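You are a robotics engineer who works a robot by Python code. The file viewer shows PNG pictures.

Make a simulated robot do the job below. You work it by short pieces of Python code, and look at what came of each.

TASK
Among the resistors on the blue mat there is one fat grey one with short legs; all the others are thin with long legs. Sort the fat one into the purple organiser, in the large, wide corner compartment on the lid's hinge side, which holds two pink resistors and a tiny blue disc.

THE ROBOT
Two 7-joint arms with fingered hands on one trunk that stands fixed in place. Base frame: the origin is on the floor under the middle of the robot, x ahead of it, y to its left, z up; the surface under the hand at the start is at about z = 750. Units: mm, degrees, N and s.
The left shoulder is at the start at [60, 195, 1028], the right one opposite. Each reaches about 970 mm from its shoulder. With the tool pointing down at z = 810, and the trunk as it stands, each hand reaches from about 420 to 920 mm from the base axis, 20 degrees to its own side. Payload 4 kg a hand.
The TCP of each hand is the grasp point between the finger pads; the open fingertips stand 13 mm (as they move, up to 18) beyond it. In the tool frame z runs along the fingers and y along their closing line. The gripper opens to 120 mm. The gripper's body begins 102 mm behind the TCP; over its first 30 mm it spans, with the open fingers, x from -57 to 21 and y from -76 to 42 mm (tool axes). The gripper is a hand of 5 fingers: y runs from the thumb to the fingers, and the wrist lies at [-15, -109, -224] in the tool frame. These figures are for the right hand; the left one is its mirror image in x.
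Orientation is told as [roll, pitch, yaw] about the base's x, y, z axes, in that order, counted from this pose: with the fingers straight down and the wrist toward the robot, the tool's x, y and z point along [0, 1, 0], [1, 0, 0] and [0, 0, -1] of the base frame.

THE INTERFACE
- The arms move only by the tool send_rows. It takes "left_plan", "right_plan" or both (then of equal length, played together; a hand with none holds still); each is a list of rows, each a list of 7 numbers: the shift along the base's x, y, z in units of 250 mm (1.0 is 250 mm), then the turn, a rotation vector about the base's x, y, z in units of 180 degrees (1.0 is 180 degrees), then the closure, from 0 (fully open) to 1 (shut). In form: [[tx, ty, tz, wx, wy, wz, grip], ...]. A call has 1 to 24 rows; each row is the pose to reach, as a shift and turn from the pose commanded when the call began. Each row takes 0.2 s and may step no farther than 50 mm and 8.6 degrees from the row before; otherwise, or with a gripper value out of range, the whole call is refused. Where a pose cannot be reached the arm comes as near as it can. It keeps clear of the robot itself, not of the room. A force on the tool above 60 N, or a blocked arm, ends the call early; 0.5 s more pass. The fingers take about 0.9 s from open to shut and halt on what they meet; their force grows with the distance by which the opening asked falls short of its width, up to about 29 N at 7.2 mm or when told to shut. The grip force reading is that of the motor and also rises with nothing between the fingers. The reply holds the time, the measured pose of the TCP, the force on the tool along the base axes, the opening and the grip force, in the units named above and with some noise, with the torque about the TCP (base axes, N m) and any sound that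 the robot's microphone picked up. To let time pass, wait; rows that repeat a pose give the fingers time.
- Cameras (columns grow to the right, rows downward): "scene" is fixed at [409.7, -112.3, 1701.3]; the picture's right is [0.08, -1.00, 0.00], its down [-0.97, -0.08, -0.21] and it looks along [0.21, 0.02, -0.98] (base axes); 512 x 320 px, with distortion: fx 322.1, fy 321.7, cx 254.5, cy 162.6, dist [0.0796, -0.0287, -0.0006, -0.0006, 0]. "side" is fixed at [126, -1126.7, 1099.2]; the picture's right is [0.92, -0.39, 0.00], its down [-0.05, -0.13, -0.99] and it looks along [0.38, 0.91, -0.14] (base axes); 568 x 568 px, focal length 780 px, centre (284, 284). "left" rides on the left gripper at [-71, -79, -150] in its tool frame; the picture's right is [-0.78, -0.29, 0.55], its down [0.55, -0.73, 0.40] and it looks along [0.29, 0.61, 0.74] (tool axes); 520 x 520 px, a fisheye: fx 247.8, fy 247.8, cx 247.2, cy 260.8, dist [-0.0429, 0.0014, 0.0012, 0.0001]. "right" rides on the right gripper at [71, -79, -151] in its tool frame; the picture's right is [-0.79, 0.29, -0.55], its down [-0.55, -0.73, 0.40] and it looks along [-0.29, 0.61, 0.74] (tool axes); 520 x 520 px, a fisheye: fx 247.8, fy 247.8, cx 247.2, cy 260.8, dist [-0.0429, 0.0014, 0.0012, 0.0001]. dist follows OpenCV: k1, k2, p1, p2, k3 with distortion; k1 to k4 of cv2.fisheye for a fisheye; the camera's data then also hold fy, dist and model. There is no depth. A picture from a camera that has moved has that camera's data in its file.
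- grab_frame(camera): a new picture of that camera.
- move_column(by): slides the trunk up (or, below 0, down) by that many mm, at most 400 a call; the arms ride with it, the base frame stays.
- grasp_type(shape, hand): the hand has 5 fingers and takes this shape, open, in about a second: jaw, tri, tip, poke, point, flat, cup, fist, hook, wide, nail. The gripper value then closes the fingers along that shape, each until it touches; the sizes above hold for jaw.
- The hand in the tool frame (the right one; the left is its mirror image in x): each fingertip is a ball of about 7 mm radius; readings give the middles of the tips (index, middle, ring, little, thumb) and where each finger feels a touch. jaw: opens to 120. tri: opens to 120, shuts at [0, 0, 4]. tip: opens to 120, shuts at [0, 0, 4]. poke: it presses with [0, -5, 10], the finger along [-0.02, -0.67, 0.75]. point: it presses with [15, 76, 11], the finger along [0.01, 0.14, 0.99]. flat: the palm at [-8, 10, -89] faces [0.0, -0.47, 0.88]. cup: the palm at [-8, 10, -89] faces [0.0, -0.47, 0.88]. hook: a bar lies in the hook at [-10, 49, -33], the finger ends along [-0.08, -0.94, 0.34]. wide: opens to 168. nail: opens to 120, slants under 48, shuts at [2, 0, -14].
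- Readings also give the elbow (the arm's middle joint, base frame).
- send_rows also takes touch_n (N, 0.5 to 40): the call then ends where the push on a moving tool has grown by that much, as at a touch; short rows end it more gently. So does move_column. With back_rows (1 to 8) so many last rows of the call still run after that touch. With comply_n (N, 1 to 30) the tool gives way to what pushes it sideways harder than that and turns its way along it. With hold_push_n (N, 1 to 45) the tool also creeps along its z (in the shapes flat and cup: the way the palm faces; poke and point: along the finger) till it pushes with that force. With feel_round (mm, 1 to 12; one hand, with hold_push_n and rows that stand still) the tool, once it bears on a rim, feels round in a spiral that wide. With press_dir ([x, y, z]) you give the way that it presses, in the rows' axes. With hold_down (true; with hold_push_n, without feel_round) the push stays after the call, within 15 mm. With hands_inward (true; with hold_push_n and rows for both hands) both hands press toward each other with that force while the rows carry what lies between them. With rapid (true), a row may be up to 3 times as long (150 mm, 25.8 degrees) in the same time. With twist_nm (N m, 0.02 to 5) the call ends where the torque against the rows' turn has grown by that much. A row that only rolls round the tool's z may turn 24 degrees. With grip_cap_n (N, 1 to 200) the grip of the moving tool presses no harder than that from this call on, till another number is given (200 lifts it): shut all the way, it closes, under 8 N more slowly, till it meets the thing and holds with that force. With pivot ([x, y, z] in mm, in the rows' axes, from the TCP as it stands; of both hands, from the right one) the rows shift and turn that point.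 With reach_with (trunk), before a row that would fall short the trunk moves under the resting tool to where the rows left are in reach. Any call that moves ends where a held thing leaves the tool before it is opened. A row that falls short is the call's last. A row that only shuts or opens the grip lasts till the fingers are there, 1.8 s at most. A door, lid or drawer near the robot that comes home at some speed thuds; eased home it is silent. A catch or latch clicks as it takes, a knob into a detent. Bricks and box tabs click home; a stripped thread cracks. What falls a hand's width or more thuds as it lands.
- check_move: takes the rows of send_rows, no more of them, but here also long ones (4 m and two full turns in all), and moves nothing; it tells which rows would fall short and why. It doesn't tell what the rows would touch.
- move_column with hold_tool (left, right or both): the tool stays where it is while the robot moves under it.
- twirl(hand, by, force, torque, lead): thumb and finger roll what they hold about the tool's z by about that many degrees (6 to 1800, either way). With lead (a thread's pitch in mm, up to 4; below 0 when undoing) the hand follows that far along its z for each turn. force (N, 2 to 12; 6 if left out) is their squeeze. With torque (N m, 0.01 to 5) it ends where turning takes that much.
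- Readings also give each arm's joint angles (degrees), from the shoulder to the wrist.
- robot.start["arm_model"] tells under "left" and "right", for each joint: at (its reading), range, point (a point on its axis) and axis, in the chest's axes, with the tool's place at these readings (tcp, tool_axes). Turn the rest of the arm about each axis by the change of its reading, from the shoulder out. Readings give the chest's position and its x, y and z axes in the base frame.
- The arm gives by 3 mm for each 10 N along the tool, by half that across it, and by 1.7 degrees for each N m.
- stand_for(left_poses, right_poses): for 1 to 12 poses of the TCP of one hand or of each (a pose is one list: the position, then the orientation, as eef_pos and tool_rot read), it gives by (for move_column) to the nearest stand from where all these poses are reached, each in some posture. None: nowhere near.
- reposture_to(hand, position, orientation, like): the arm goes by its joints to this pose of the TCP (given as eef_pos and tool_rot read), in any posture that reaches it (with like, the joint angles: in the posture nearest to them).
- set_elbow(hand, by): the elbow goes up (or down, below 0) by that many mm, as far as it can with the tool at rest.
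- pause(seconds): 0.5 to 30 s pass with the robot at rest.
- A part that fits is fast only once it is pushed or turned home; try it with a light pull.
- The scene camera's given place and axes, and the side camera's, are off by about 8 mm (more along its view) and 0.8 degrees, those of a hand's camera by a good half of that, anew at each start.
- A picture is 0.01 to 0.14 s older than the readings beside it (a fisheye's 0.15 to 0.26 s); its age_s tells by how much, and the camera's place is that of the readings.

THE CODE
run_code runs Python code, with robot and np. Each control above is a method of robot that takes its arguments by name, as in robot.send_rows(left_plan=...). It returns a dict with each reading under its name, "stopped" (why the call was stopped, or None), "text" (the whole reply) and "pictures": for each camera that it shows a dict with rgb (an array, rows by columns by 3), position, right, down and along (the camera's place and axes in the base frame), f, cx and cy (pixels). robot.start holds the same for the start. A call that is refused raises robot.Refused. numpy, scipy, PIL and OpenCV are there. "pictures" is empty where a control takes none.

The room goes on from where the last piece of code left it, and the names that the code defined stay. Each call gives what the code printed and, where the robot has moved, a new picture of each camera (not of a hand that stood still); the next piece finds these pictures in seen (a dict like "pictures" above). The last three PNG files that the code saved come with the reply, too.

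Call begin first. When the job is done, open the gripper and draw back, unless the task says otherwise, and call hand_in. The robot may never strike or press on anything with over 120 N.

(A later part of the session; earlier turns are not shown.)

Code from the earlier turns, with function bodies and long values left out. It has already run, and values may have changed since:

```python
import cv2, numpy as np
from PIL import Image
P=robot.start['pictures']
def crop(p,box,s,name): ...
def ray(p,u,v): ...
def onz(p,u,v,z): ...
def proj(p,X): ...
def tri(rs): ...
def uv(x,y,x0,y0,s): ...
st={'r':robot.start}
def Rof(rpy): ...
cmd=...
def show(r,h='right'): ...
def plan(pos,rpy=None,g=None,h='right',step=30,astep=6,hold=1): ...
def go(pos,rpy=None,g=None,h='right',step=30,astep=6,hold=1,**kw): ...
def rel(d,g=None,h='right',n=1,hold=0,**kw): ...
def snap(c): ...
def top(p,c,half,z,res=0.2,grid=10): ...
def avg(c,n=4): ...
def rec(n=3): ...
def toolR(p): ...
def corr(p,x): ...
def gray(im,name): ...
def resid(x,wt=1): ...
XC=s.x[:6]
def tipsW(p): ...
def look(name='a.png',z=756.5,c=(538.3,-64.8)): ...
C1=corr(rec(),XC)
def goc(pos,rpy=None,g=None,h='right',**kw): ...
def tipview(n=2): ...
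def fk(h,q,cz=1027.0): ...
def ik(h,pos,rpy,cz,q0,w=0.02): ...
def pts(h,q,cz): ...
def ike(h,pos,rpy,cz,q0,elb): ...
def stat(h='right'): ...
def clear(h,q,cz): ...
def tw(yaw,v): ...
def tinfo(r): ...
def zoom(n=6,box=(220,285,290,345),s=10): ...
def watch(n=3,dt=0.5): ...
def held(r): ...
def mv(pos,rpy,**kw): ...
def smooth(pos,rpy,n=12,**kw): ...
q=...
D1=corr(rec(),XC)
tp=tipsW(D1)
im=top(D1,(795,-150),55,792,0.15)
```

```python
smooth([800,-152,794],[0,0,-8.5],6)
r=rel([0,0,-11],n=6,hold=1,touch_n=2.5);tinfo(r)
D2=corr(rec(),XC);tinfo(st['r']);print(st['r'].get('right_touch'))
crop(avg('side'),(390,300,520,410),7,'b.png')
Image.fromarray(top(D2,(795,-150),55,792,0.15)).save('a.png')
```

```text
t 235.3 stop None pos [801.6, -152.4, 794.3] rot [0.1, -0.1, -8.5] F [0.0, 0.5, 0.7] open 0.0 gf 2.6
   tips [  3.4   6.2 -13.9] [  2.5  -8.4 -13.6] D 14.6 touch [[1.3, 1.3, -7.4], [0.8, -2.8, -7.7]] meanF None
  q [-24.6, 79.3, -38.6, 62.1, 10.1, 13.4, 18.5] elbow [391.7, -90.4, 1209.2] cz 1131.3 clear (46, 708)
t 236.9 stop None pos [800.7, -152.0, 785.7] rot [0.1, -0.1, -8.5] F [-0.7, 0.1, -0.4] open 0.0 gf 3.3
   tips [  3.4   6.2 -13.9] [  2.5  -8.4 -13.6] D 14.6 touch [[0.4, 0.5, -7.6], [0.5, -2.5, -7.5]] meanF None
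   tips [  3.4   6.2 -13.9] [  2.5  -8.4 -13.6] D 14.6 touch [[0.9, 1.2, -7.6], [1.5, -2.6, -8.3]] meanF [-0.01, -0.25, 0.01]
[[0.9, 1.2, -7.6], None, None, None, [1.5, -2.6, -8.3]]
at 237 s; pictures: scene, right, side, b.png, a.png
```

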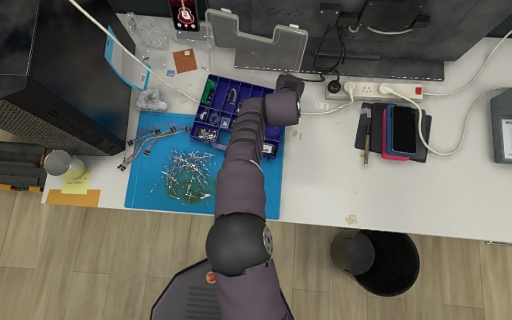

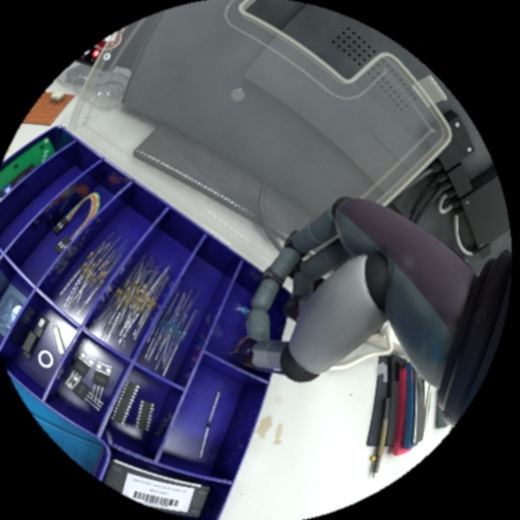

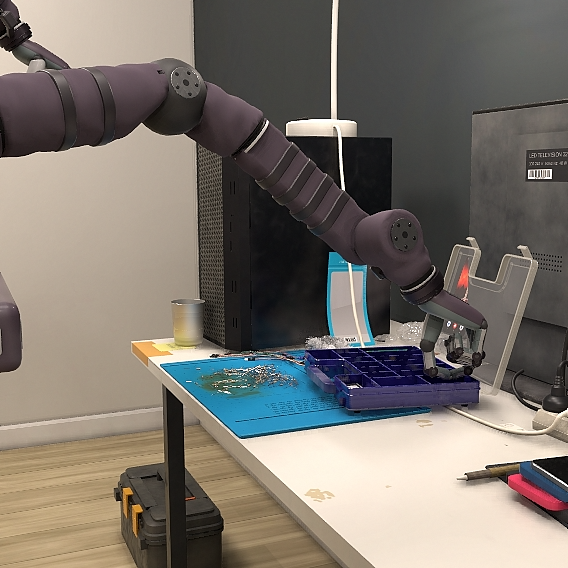

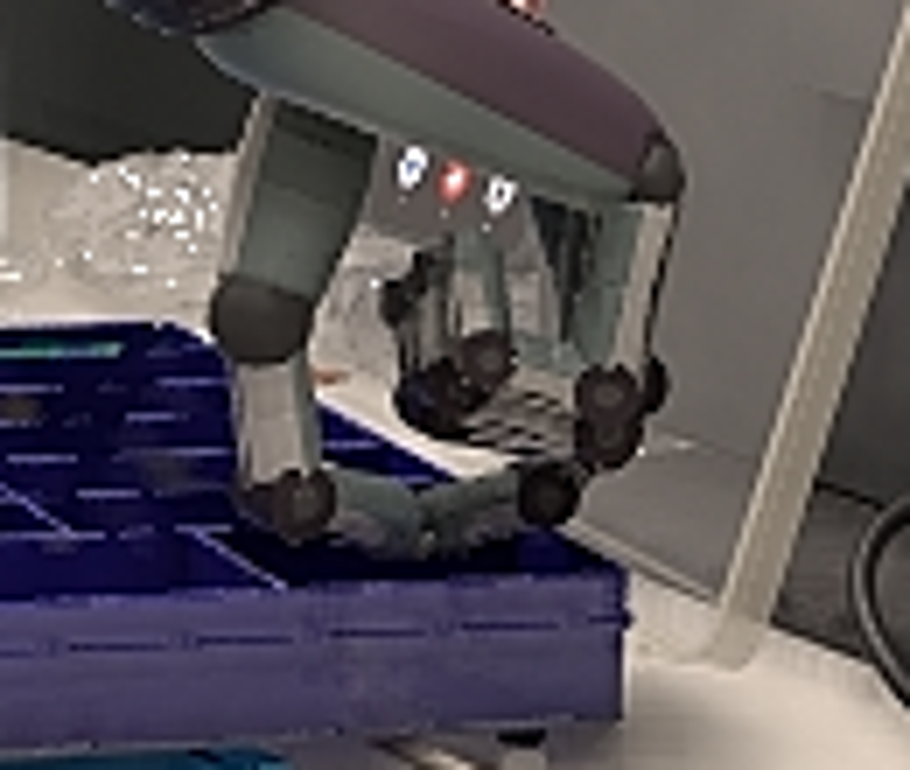

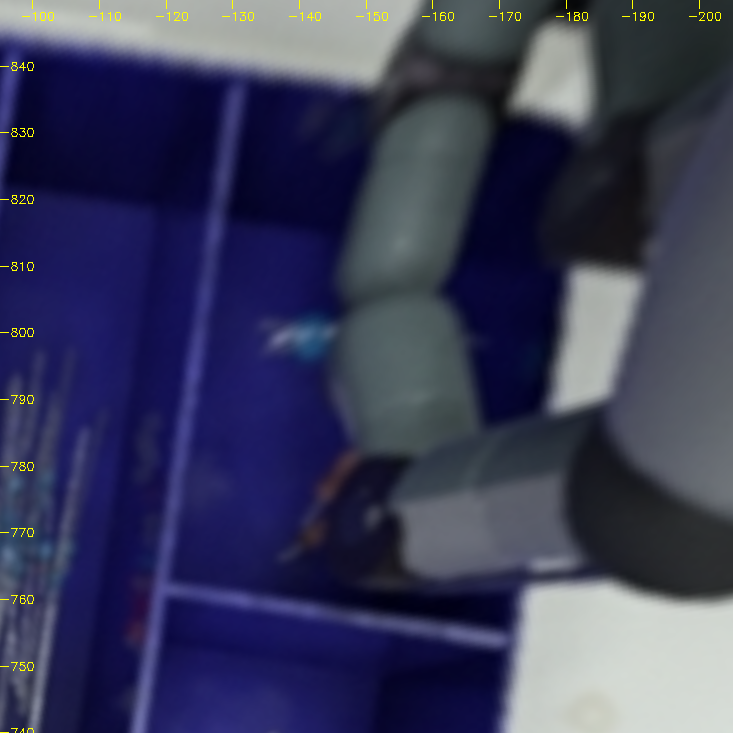

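```python
r=rel([-1.5,0.3,-4.5],n=4,hold=1,touch_n=2.5);tinfo(r)
rows=[[0,0,0,0,0,0,g] for g in (0.99,0.98,0.97,0.96,0.95,0.95,0.95)]
r=robot.send_rows(right_plan=rows);st['r']=r;cmd['right'][2]=0.95;show(r);tinfo(r)
print([l for l in r['text'].split('\n') if 'sound' in l or 'heard' in l])
r=robot.pause(seconds=1);st['r']=r;tinfo(r)
if not r.get('right_touch'):
    smooth([797,-152,815],[0,0,-8.5],8)
    smooth([790,-205,825],[0,0,-8.5],10)
    E1=corr(rec(6),XC)
    Image.fromarray(np.hstack([top(C1,(795,-150),50,762,0.15),top(E1,(795,-150),50,762,0.15)])).save('a.png')
```

```text
t 238.7 stop None pos [800.2, -152.5, 777.5] rot [0.1, -0.1, -8.5] F [-0.2, 0.1, 0.5] open 0.0 gf 2.9
   tips [  3.4   6.2 -13.9] [  2.5  -8.4 -13.6] D 14.6 touch [[0.8, 0.7, -7.9], [1.8, -1.9, -7.7]] meanF None
t 240.5 stop None pos [799.9, -152.4, 777.7] rot [0.1, -0.1, -8.5] F [-0.5, 0.1, 0.3] open 5.3 gf 0.1
   tips [  1.9  10.2 -12. ] [  2.4 -11.7 -14.3] D 21.9 touch [] meanF [-0.01, 0.15, 0.07]
[]
   tips [  1.9  10.2 -12. ] [  2.4 -11.7 -14.3] D 21.9 touch [] meanF [0.27, -0.05, -0.02]
t 243.6 stop None pos [795.7, -151.2, 816.0] rot [0.1, -0.1, -8.5] F [-0.3, 0.2, -0.2] open 5.3 gf 0.1
   tips [  1.9  10.2 -12. ] [  2.4 -11.7 -14.3] D 21.9 touch [] meanF None
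  q [-26.3, 76.3, -38.9, 65.2, 10.1, 13.7, 17.9] elbow [382.2, -90.3, 1227.3] cz 1131.3 clear (68, 722)
t 245.9 stop None pos [791.1, -204.8, 825.2] rot [0.0, 0.6, -8.5] F [0.5, 0.7, -0.5] open 5.3 gf 0.0
   tips [  1.9  10.2 -12. ] [  2.4 -11.7 -14.3] D 21.9 touch [] meanF None
  q [-21.0, 71.3, -35.6, 67.4, 8.5, 13.1, 12.1] elbow [388.3, -128.9, 1248.8] cz 1131.3 clear (77, 734)
at 246 s; pictures: scene, right, side, a.png
```

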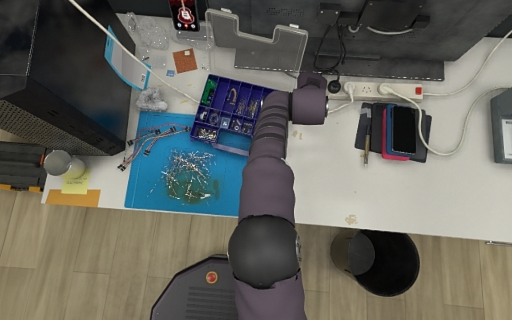

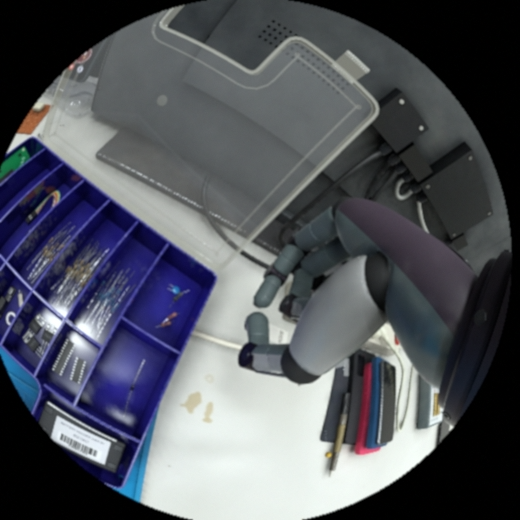

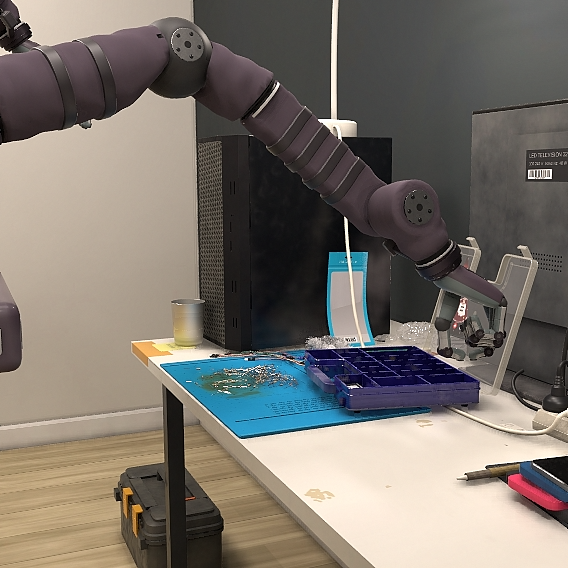

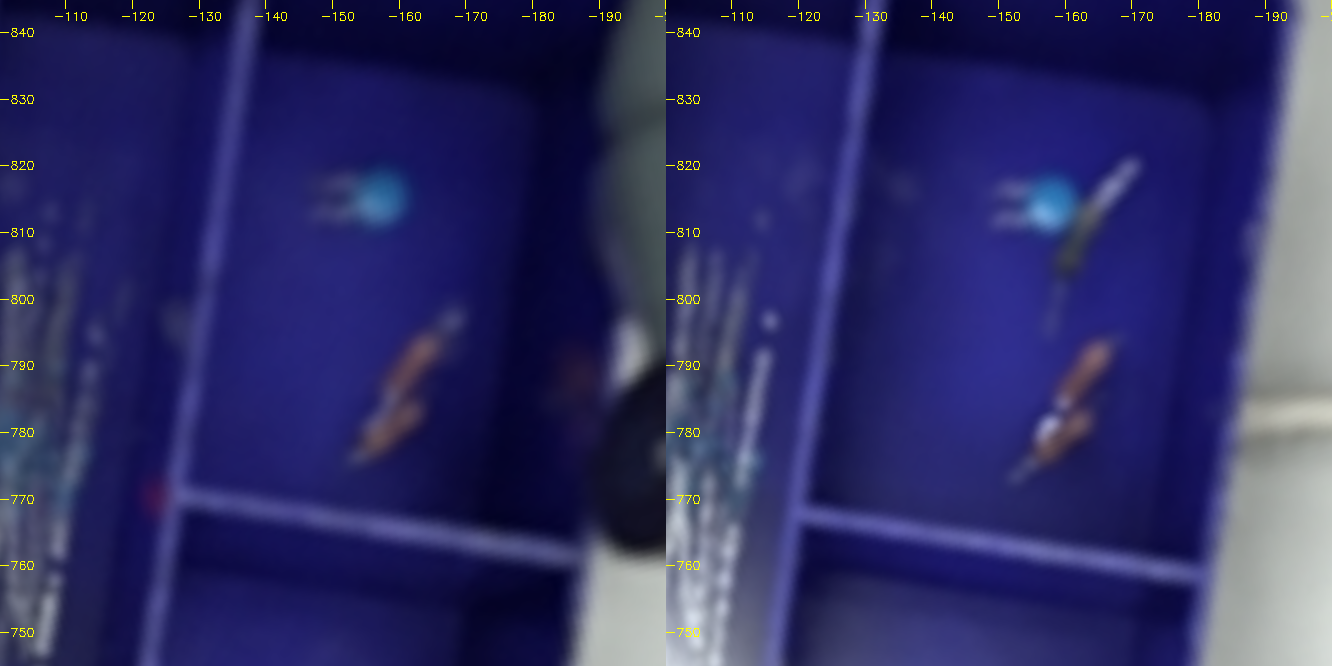

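```python
goc([740,-220,900],[0,0,0])
E2=corr(rec(4),XC)
goc([520,-400,1020],[0,0,0],g=0.0,grip_cap_n=200)
goc([380,-480,1060],[0,0,-10],hold=3);stat()
Sc2=avg('scene')
a=P['scene']['rgb'].astype(np.float32);b=Sc2['rgb'].astype(np.float32)
b2=b*a[215:250,100:200].mean((0,1))/b[215:250,100:200].mean((0,1))
Image.fromarray(np.clip(128+3*(b2-a),0,255).astype(np.uint8)).resize((1280,800),Image.BICUBIC).save('a.png')
crop(Sc2,(110,50,310,230),5,'b.png')
Image.fromarray(top(E2,(795,-150),50,762,0.15)).save('c.png')
```

```text
t 247.7 stop None pos [740.3, -221.4, 901.2] rot [-0.4, -0.4, 0.0] F [0.0, 0.6, 0.3] open 5.3 gf 0.1
t 251.0 stop None pos [517.4, -399.5, 1019.1] rot [0.2, -0.1, 0.1] F [-0.4, -0.6, 0.8] open 119.2 gf 0.0
t 253.5 stop None pos [383.7, -478.8, 1061.9] rot [0.1, 0.3, -10.2] F [-0.3, 0.6, -0.3] open 119.2 gf 0.1
  q [-12.5, -22.1, -38.3, 134.7, -43.1, 23.2, 8.6] elbow [-38.3, -353.9, 1432.8] cz 1130.9 clear (318, 786)
at 254 s; pictures: scene, right, side, a.png, b.png, c.png
```

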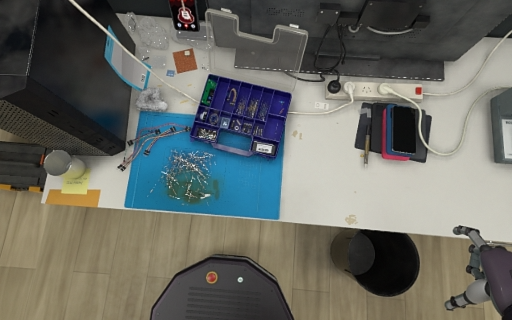

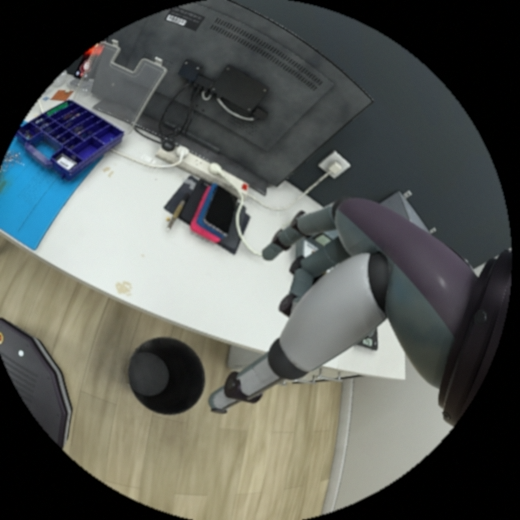

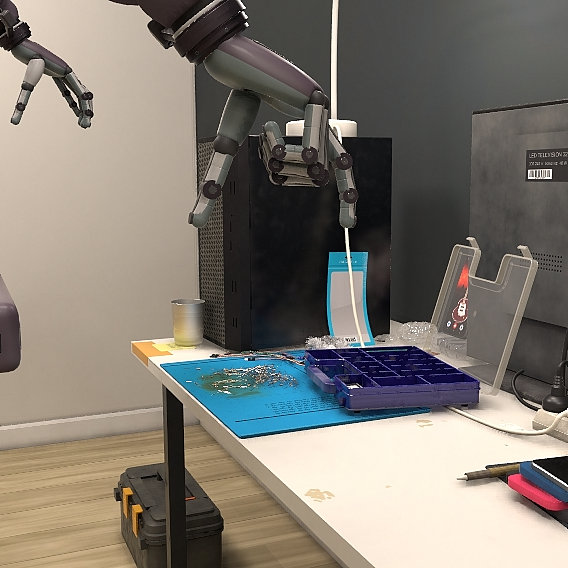

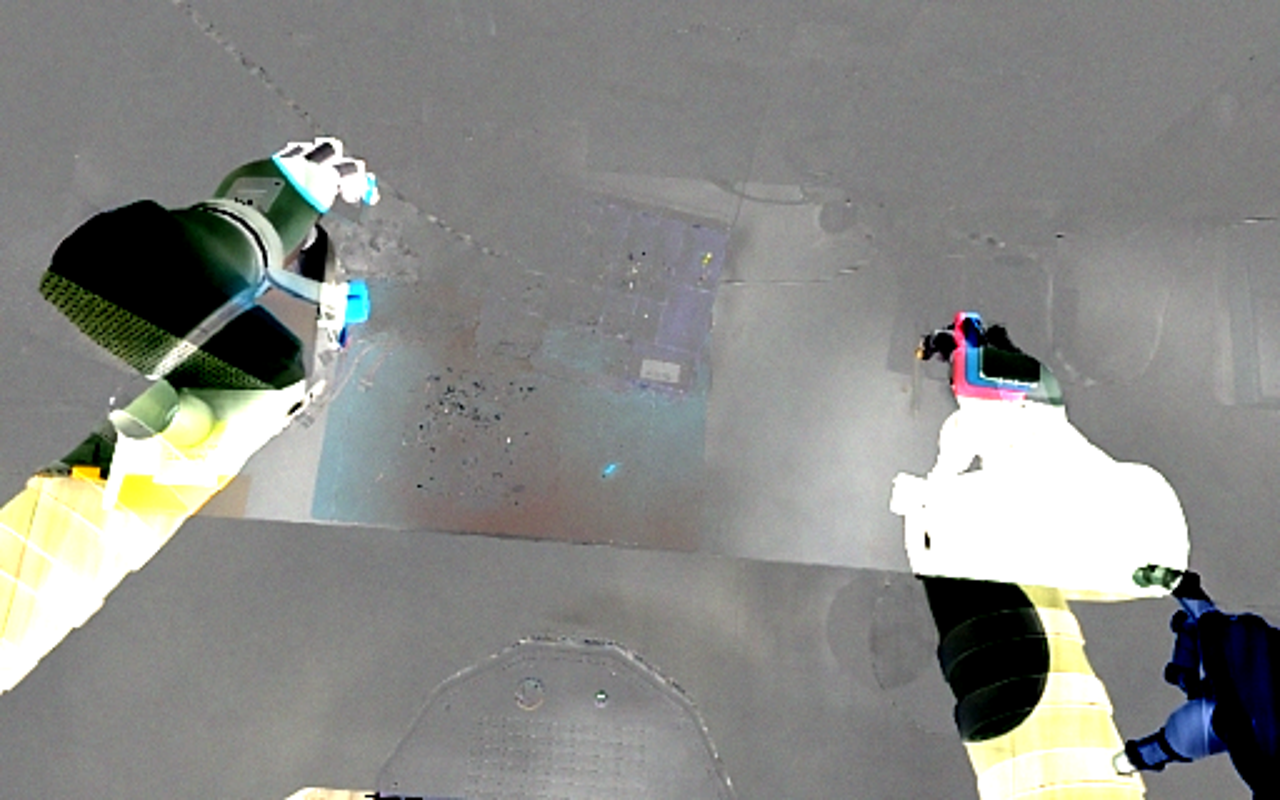

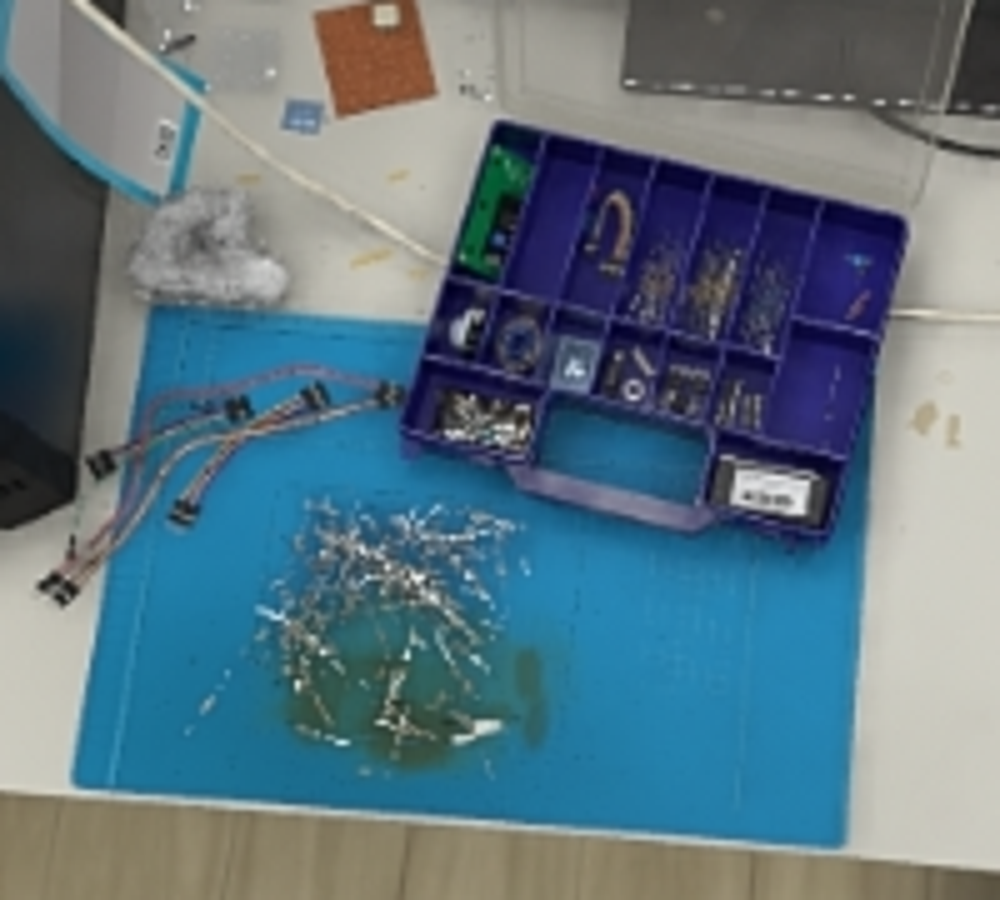

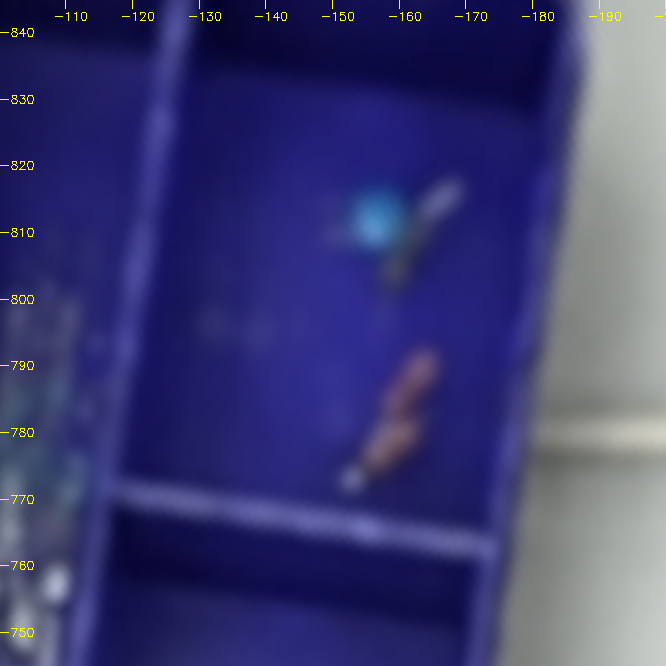

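Request:
hand_in()

```text
Handed in.
```

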